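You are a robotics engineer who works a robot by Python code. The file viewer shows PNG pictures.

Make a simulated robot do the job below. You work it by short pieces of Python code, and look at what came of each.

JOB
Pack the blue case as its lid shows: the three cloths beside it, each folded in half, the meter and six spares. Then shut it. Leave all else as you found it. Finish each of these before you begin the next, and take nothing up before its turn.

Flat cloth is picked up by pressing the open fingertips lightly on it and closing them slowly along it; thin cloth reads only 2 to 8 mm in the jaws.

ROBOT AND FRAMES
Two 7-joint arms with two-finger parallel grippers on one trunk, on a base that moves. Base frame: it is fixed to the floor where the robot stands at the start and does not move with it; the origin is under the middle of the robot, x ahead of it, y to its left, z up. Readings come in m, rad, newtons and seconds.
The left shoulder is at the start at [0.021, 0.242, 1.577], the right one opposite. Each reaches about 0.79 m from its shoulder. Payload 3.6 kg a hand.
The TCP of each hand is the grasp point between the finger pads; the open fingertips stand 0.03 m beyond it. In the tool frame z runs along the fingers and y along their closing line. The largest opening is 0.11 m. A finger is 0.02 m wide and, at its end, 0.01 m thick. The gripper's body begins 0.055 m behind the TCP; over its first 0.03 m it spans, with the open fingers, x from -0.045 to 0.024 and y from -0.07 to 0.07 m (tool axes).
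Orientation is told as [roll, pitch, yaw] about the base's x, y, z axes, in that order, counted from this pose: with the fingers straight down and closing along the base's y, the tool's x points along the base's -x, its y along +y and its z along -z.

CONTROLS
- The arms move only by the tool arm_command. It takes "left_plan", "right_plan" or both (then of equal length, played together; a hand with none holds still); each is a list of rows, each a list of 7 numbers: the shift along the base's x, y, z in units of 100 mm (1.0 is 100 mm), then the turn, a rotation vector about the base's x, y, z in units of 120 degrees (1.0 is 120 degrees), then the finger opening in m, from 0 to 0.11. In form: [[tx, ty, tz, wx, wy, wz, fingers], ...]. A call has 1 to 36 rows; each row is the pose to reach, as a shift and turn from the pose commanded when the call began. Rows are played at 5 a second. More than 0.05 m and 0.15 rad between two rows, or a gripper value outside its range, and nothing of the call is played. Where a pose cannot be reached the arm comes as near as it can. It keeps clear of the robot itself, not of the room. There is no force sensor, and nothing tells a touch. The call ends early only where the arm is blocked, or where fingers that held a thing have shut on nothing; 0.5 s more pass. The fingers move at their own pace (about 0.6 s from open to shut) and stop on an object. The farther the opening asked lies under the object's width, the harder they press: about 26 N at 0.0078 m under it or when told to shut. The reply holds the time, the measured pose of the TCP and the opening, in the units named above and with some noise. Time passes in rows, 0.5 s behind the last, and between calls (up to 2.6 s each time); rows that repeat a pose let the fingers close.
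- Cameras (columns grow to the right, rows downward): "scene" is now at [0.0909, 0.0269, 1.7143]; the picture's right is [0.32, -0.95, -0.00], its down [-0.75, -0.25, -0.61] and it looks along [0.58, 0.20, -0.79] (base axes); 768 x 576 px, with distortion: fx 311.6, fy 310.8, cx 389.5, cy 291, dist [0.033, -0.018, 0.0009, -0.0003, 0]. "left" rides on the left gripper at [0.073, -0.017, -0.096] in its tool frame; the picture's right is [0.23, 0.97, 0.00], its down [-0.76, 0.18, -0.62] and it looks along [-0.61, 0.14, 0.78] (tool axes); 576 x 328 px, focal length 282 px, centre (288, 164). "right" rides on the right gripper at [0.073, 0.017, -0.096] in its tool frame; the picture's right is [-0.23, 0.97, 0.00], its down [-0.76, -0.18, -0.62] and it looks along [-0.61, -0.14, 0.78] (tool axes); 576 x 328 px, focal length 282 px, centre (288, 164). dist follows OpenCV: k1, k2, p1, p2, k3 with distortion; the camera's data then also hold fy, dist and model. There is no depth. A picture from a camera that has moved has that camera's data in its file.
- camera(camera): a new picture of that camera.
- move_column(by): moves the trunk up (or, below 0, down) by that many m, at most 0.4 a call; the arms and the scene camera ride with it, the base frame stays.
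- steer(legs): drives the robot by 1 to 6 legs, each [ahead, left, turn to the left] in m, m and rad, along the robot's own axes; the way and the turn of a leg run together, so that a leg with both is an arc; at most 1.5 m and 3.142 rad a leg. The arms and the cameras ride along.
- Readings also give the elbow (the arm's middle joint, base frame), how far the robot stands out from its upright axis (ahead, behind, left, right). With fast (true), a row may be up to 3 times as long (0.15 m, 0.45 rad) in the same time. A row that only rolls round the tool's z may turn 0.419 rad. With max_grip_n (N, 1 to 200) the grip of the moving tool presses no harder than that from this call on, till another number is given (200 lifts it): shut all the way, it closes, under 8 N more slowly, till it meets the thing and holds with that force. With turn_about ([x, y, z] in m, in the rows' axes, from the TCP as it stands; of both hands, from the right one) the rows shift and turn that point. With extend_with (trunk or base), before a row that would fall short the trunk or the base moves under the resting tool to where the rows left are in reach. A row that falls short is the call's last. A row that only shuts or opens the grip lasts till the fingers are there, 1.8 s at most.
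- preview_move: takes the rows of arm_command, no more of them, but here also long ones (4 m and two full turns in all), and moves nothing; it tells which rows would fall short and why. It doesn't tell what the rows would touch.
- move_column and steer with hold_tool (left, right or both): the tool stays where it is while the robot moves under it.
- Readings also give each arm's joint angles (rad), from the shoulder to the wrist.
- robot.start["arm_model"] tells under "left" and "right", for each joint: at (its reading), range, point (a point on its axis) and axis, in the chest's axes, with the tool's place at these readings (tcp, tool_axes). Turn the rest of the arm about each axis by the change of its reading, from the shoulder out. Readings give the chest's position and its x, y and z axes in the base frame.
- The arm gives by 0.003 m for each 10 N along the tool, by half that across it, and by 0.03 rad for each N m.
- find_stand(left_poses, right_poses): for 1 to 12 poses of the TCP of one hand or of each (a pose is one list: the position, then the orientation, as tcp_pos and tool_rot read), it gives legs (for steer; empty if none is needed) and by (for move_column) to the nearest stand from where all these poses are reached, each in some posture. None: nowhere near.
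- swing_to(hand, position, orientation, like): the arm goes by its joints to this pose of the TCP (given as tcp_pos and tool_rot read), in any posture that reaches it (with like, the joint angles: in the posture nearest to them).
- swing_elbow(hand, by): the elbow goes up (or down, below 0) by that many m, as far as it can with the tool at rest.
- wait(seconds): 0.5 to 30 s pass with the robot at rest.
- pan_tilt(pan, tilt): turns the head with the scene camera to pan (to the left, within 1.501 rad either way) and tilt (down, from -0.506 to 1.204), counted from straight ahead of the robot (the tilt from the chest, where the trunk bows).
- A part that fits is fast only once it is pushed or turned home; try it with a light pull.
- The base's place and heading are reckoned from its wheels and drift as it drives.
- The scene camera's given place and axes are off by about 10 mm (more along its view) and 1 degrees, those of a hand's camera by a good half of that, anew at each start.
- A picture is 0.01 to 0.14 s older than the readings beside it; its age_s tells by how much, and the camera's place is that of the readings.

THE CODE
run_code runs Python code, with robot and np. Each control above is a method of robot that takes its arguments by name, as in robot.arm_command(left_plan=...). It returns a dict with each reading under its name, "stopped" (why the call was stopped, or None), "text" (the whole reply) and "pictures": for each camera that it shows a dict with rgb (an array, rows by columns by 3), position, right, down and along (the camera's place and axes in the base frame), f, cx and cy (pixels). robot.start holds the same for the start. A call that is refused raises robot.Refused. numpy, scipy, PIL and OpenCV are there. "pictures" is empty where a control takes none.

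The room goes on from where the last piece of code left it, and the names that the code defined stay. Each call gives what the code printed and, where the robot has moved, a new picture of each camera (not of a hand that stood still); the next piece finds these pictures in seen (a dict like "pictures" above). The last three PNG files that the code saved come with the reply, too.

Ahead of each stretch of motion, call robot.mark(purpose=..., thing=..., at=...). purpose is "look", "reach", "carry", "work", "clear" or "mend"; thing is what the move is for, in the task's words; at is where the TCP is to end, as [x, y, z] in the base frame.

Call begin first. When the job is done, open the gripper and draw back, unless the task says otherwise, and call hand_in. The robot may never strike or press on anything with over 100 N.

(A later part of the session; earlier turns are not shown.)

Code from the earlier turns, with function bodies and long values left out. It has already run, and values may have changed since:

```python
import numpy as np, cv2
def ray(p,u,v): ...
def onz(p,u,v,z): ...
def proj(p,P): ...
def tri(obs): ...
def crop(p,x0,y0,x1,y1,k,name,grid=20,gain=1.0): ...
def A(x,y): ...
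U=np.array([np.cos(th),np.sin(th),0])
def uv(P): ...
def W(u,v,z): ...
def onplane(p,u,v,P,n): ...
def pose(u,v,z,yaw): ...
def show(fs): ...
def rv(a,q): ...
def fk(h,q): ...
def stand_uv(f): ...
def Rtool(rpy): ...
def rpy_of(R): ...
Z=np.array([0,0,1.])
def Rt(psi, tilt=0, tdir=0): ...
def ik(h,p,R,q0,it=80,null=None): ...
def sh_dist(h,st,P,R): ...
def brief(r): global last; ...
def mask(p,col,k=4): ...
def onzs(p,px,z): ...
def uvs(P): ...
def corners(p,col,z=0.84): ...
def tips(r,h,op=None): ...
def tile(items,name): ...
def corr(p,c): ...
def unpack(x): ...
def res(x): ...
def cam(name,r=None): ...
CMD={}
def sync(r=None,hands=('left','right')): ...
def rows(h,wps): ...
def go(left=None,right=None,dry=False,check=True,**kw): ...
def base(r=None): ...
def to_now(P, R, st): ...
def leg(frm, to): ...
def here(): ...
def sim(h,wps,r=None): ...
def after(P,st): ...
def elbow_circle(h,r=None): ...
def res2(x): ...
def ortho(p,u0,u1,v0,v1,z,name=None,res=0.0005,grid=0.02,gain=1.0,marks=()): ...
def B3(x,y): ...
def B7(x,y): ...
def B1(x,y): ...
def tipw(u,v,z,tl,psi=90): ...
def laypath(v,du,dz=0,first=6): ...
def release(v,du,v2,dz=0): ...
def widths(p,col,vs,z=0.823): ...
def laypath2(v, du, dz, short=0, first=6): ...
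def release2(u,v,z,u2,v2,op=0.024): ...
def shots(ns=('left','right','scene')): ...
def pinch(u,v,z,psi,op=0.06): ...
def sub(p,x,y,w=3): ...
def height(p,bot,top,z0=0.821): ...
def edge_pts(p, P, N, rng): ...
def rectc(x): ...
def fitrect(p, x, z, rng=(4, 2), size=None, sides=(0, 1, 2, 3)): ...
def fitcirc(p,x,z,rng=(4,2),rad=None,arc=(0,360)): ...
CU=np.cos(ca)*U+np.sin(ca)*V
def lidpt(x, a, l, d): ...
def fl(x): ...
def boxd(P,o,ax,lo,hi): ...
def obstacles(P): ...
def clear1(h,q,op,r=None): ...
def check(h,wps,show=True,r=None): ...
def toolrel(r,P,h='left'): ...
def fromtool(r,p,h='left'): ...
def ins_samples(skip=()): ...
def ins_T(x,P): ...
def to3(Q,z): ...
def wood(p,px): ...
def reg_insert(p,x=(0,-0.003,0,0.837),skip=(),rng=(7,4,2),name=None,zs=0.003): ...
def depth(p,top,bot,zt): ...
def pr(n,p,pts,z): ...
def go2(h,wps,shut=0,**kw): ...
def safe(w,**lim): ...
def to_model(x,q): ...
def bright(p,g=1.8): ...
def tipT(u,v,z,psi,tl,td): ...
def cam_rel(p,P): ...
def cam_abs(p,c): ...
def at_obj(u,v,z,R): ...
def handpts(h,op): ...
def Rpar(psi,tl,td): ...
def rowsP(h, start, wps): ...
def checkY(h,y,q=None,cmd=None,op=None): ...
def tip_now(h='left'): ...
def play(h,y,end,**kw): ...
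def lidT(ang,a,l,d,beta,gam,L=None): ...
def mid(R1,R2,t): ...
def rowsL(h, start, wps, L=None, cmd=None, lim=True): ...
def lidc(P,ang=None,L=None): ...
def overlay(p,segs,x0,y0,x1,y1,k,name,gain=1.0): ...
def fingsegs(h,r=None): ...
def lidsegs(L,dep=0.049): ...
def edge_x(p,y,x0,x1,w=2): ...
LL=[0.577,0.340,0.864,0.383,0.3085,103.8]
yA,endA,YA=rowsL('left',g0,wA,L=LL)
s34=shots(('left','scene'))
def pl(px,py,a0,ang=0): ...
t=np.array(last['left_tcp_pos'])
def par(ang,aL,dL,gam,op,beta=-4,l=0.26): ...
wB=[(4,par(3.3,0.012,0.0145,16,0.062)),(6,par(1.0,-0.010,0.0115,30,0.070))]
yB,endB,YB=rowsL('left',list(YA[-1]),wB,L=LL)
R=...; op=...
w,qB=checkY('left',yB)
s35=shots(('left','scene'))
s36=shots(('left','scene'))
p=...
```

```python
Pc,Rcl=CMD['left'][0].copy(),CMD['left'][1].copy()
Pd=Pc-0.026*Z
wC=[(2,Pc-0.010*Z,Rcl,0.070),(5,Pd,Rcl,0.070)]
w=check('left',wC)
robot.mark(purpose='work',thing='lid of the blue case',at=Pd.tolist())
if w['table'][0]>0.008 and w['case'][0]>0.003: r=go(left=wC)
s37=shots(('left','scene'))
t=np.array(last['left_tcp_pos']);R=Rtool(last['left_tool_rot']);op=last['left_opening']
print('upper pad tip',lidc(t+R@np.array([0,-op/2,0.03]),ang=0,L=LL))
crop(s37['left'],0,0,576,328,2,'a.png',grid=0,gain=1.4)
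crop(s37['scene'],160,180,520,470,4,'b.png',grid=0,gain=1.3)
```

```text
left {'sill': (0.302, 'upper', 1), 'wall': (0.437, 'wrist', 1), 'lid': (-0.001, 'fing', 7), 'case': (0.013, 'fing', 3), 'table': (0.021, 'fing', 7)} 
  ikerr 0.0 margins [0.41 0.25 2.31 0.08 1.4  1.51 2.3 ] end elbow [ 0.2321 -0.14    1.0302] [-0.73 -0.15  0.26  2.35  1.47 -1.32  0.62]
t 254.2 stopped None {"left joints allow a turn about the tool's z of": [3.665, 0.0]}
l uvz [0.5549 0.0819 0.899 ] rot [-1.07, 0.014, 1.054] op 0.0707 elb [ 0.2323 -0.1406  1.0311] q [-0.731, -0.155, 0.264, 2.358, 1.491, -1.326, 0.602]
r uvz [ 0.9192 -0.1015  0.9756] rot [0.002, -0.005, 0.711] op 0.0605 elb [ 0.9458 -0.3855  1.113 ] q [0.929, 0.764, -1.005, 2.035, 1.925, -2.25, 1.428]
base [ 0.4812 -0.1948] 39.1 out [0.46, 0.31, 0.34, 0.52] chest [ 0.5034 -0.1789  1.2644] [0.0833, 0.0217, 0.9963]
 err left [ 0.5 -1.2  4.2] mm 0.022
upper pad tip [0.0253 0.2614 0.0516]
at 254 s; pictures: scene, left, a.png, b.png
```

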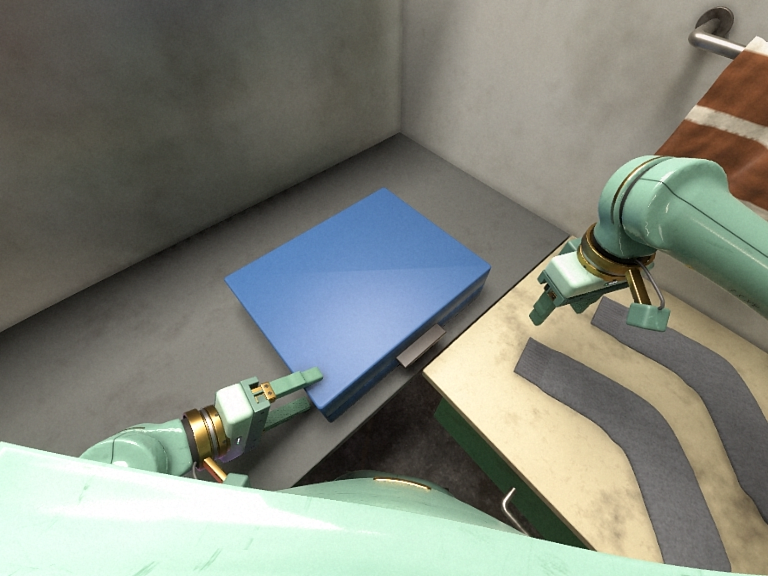

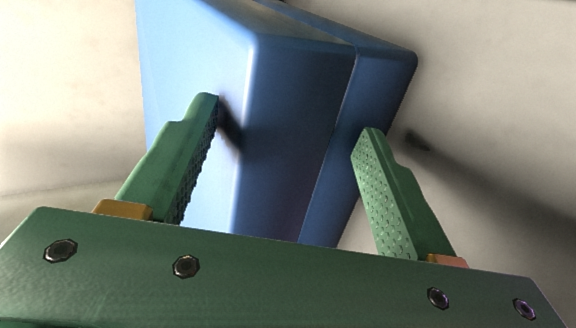

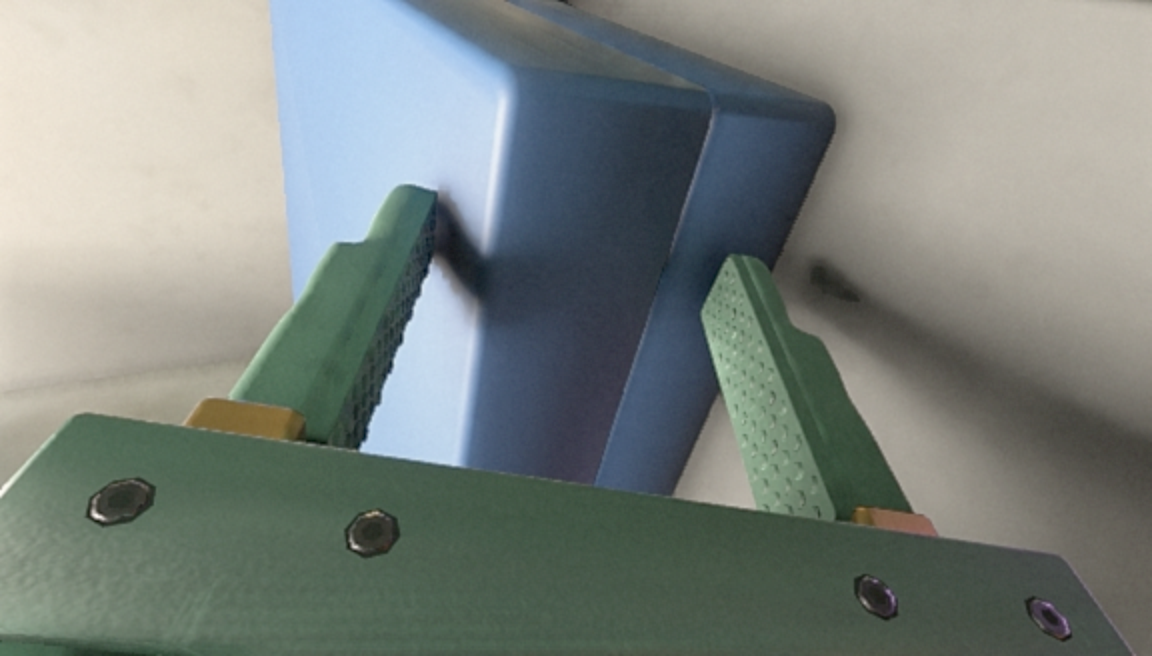

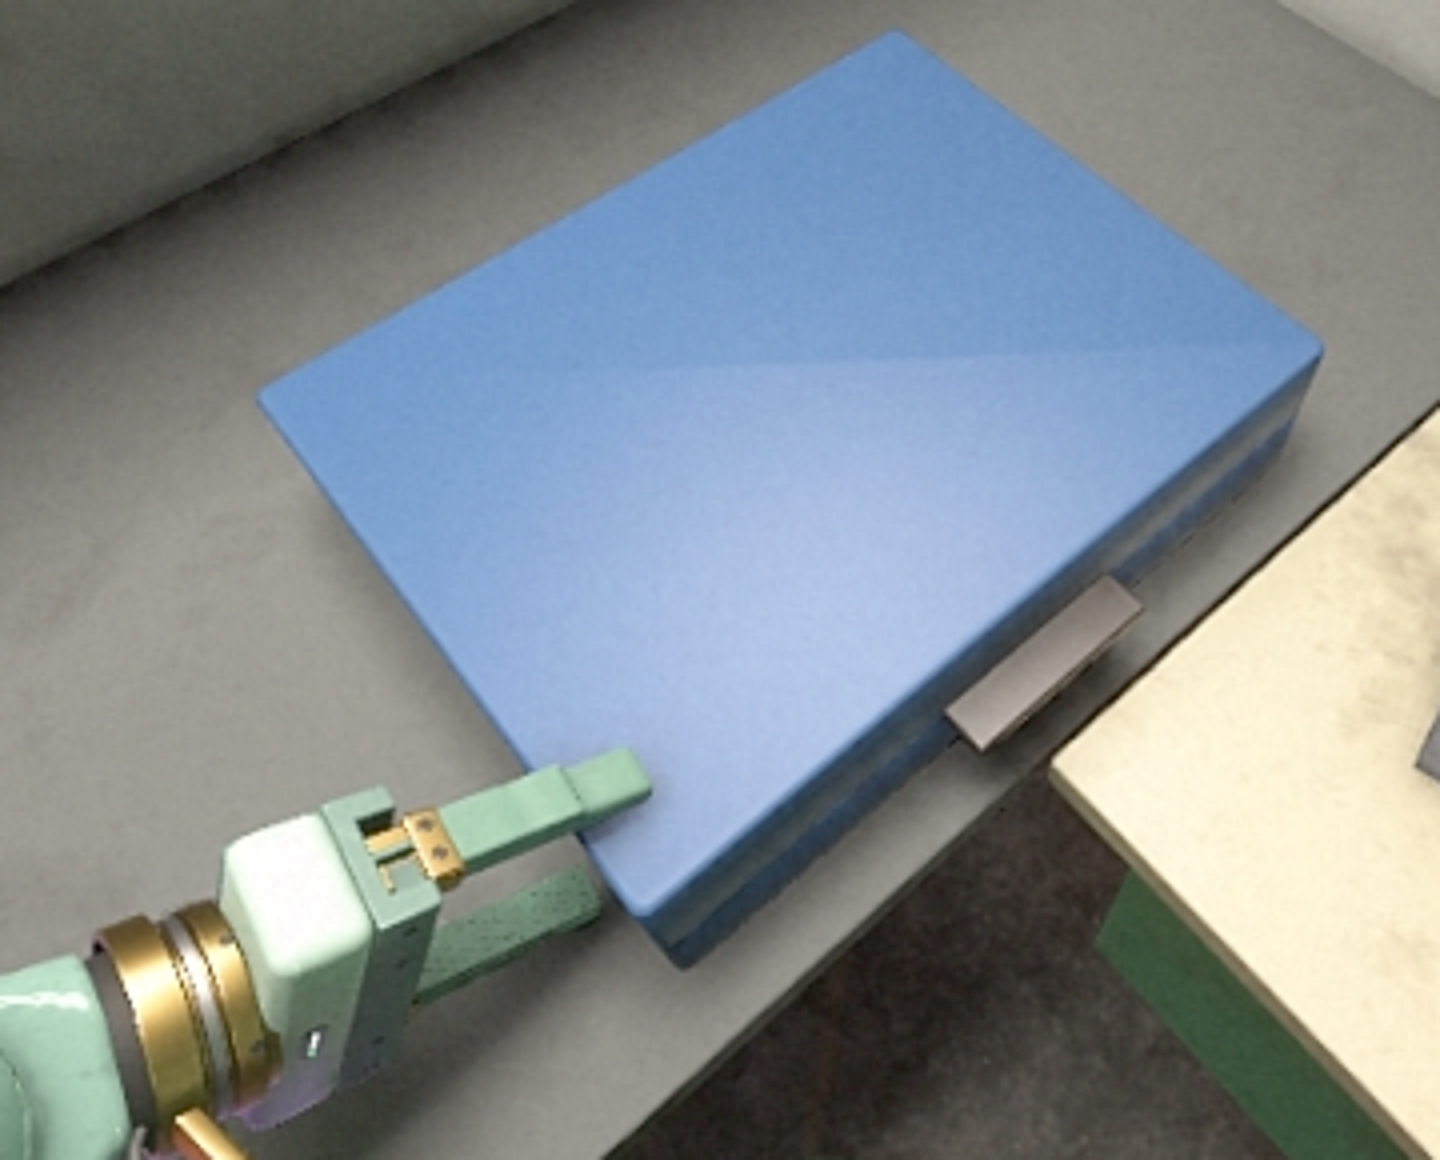

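```python
Pe,Re=lidT(0,-0.075,0.235,0.062,-8,22,L=LL)
wD=[(3,Pd+0.016*Z-0.004*U,Rcl,0.072),(6,Pe,Re,0.095)]
w=check('left',wD);print(uv(Pe))
robot.mark(purpose='clear',thing='lid of the blue case',at=Pe.tolist())
if w['table'][0]>0.008 and w['case'][0]>0.003: r=go(left=wD)
s38=shots()
crop(s38['left'],0,0,576,328,2,'a.png',grid=0,gain=1.4)
crop(s38['scene'],160,160,520,470,4,'b.png',grid=0,gain=1.3)
crop(s38['right'],0,0,576,328,2,'c.png',grid=0,gain=1.2)
```

```text
left {'sill': (0.302, 'upper', 1), 'wall': (0.398, 'wrist', 9), 'lid': (0.003, 'fing', 1), 'case': (0.014, 'fing', 1), 'table': (0.024, 'fing', 1)} 
  ikerr 0.0002 margins [0.26 0.25 2.05 0.09 0.82 1.5  2.33] end elbow [ 0.1571 -0.1085  1.068 ] [-0.89  0.06  0.52  2.34  2.04 -1.36  0.43]
[0.4706 0.1106 0.9372]
t 256.6 stopped None {"left joints allow a turn about the tool's z of": [1.571, -3.142]}
l uvz [0.4711 0.1106 0.938 ] rot [-1.185, 0.002, 0.984] op 0.0957 elb [ 0.1584 -0.1085  1.068 ] q [-0.888, 0.052, 0.522, 2.344, 2.044, -1.372, 0.435]
r uvz [ 0.9195 -0.1007  0.9754] rot [0.002, -0.005, 0.711] op 0.0605 elb [ 0.9458 -0.3855  1.113 ] q [0.927, 0.764, -1.005, 2.033, 1.923, -2.248, 1.426]
base [ 0.4813 -0.1947] 39.1 out [0.46, 0.31, 0.43, 0.51] chest [ 0.504  -0.1778  1.2649] [0.0837, 0.0223, 0.9962]
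 err left [0.4 0.  0.8] mm 0.006
at 257 s; pictures: scene, left, a.png, b.png, c.png
```

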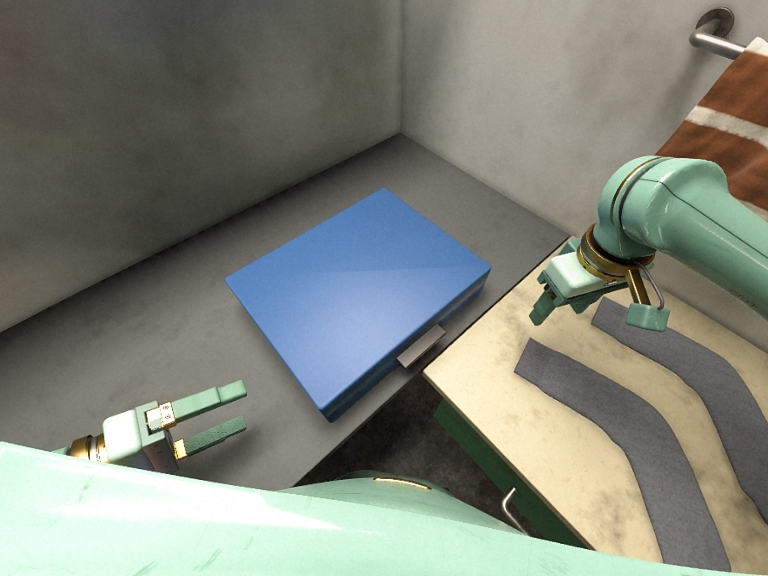

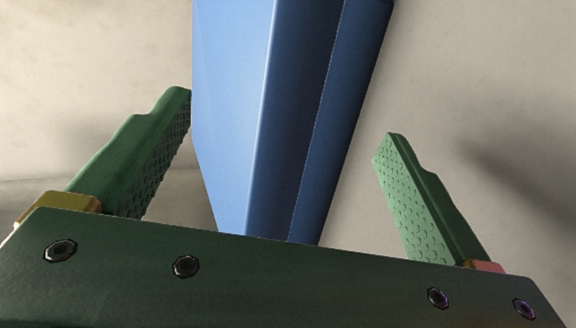

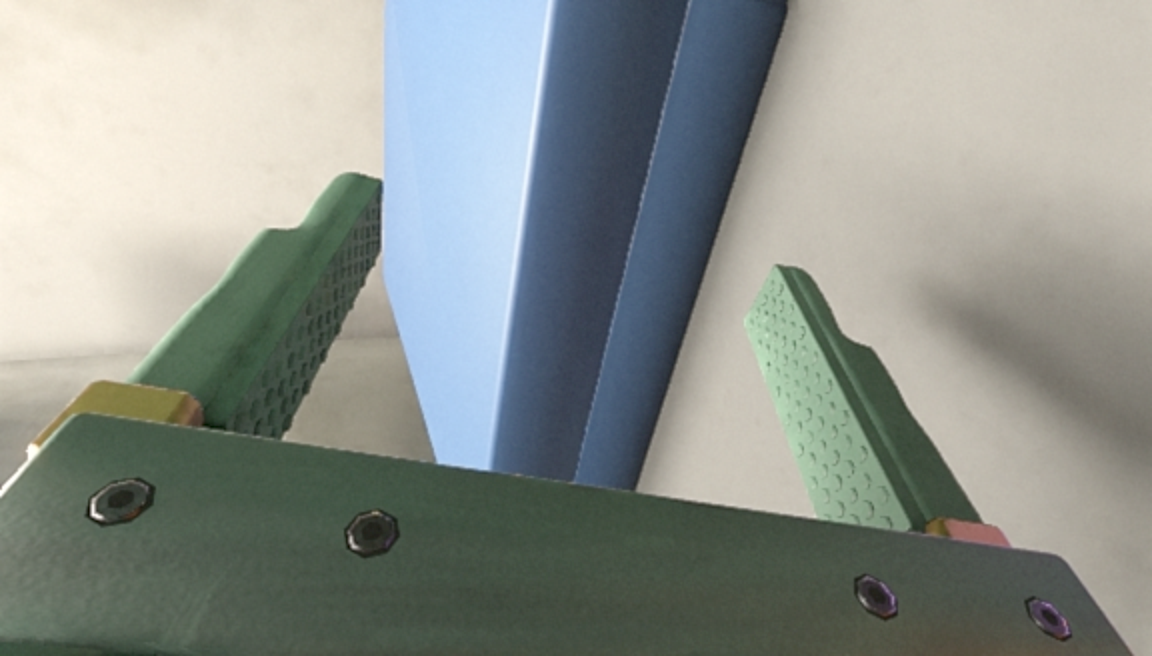

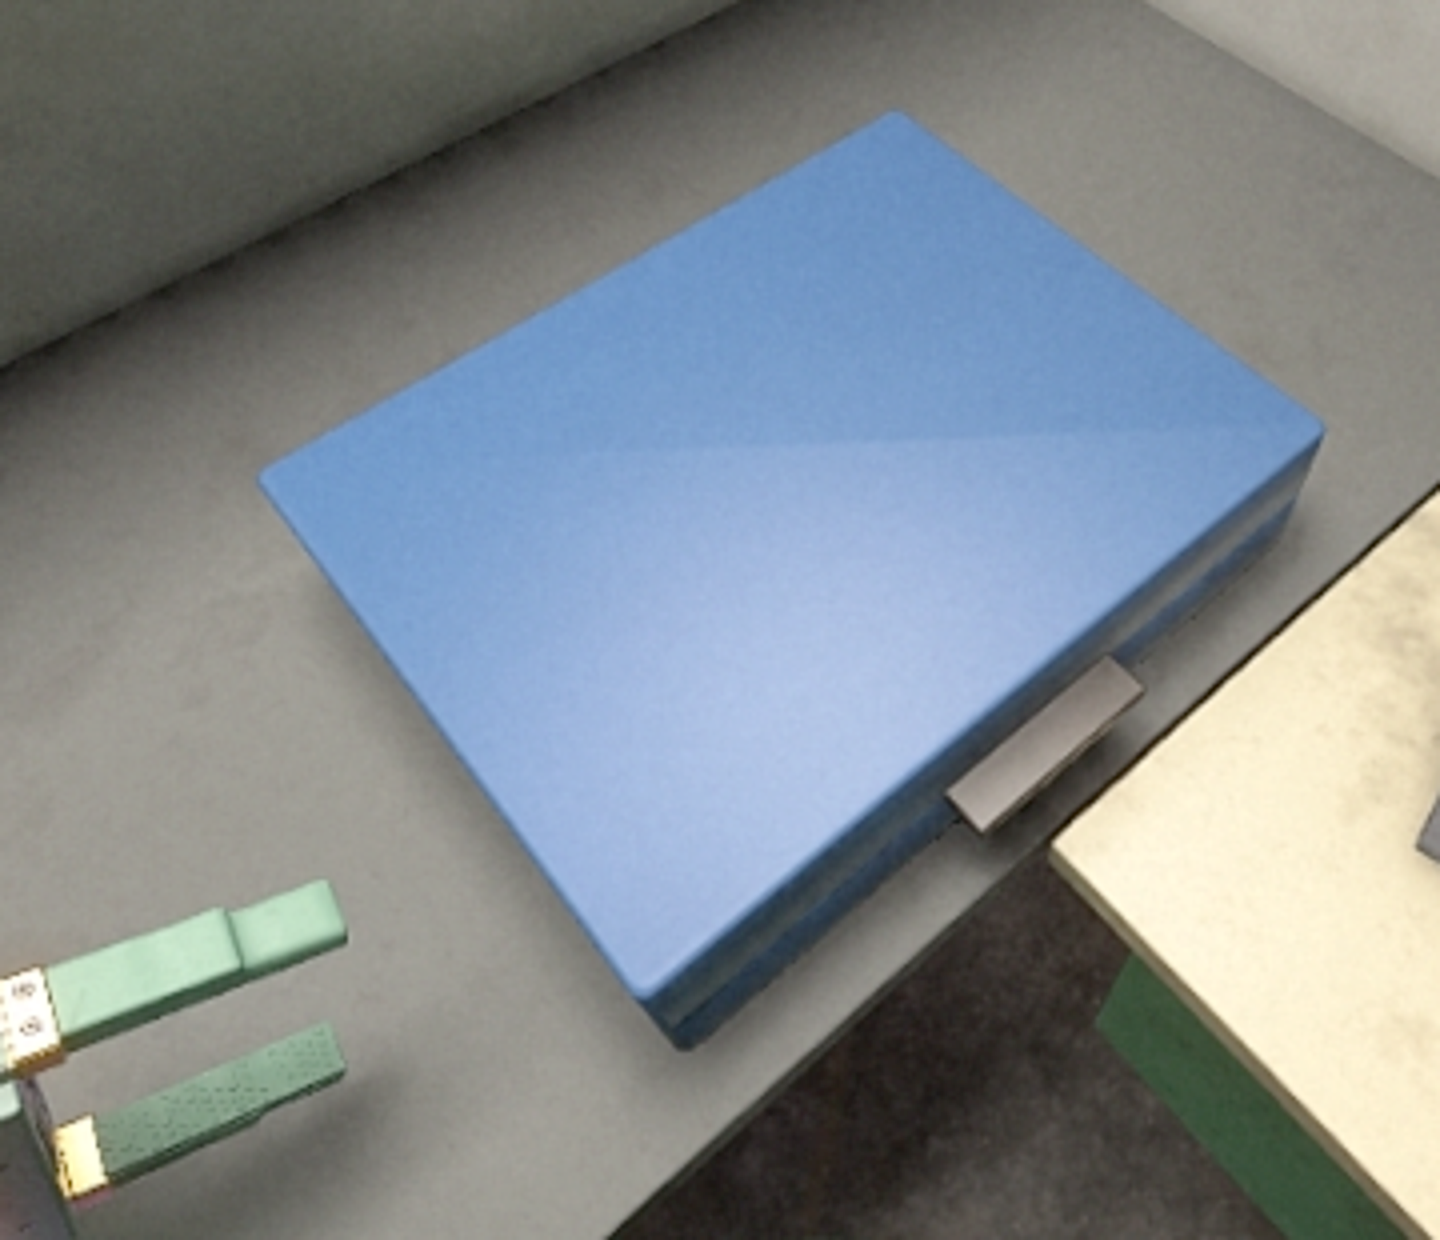

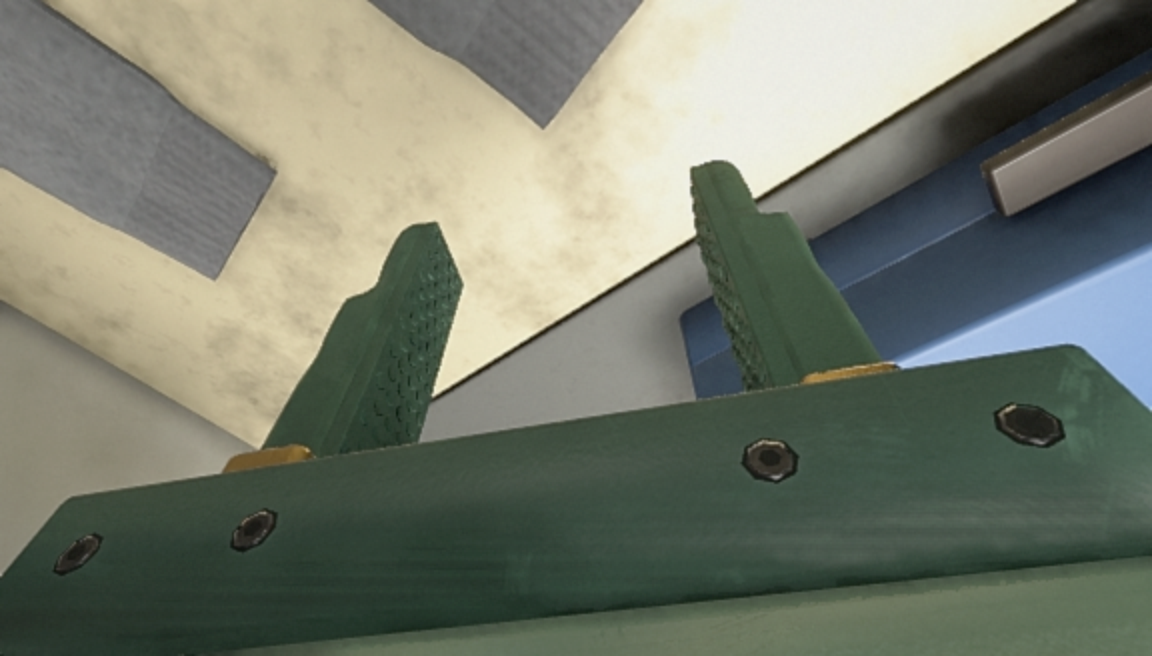

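Request:
hand_in()

```text
Handed in.
```

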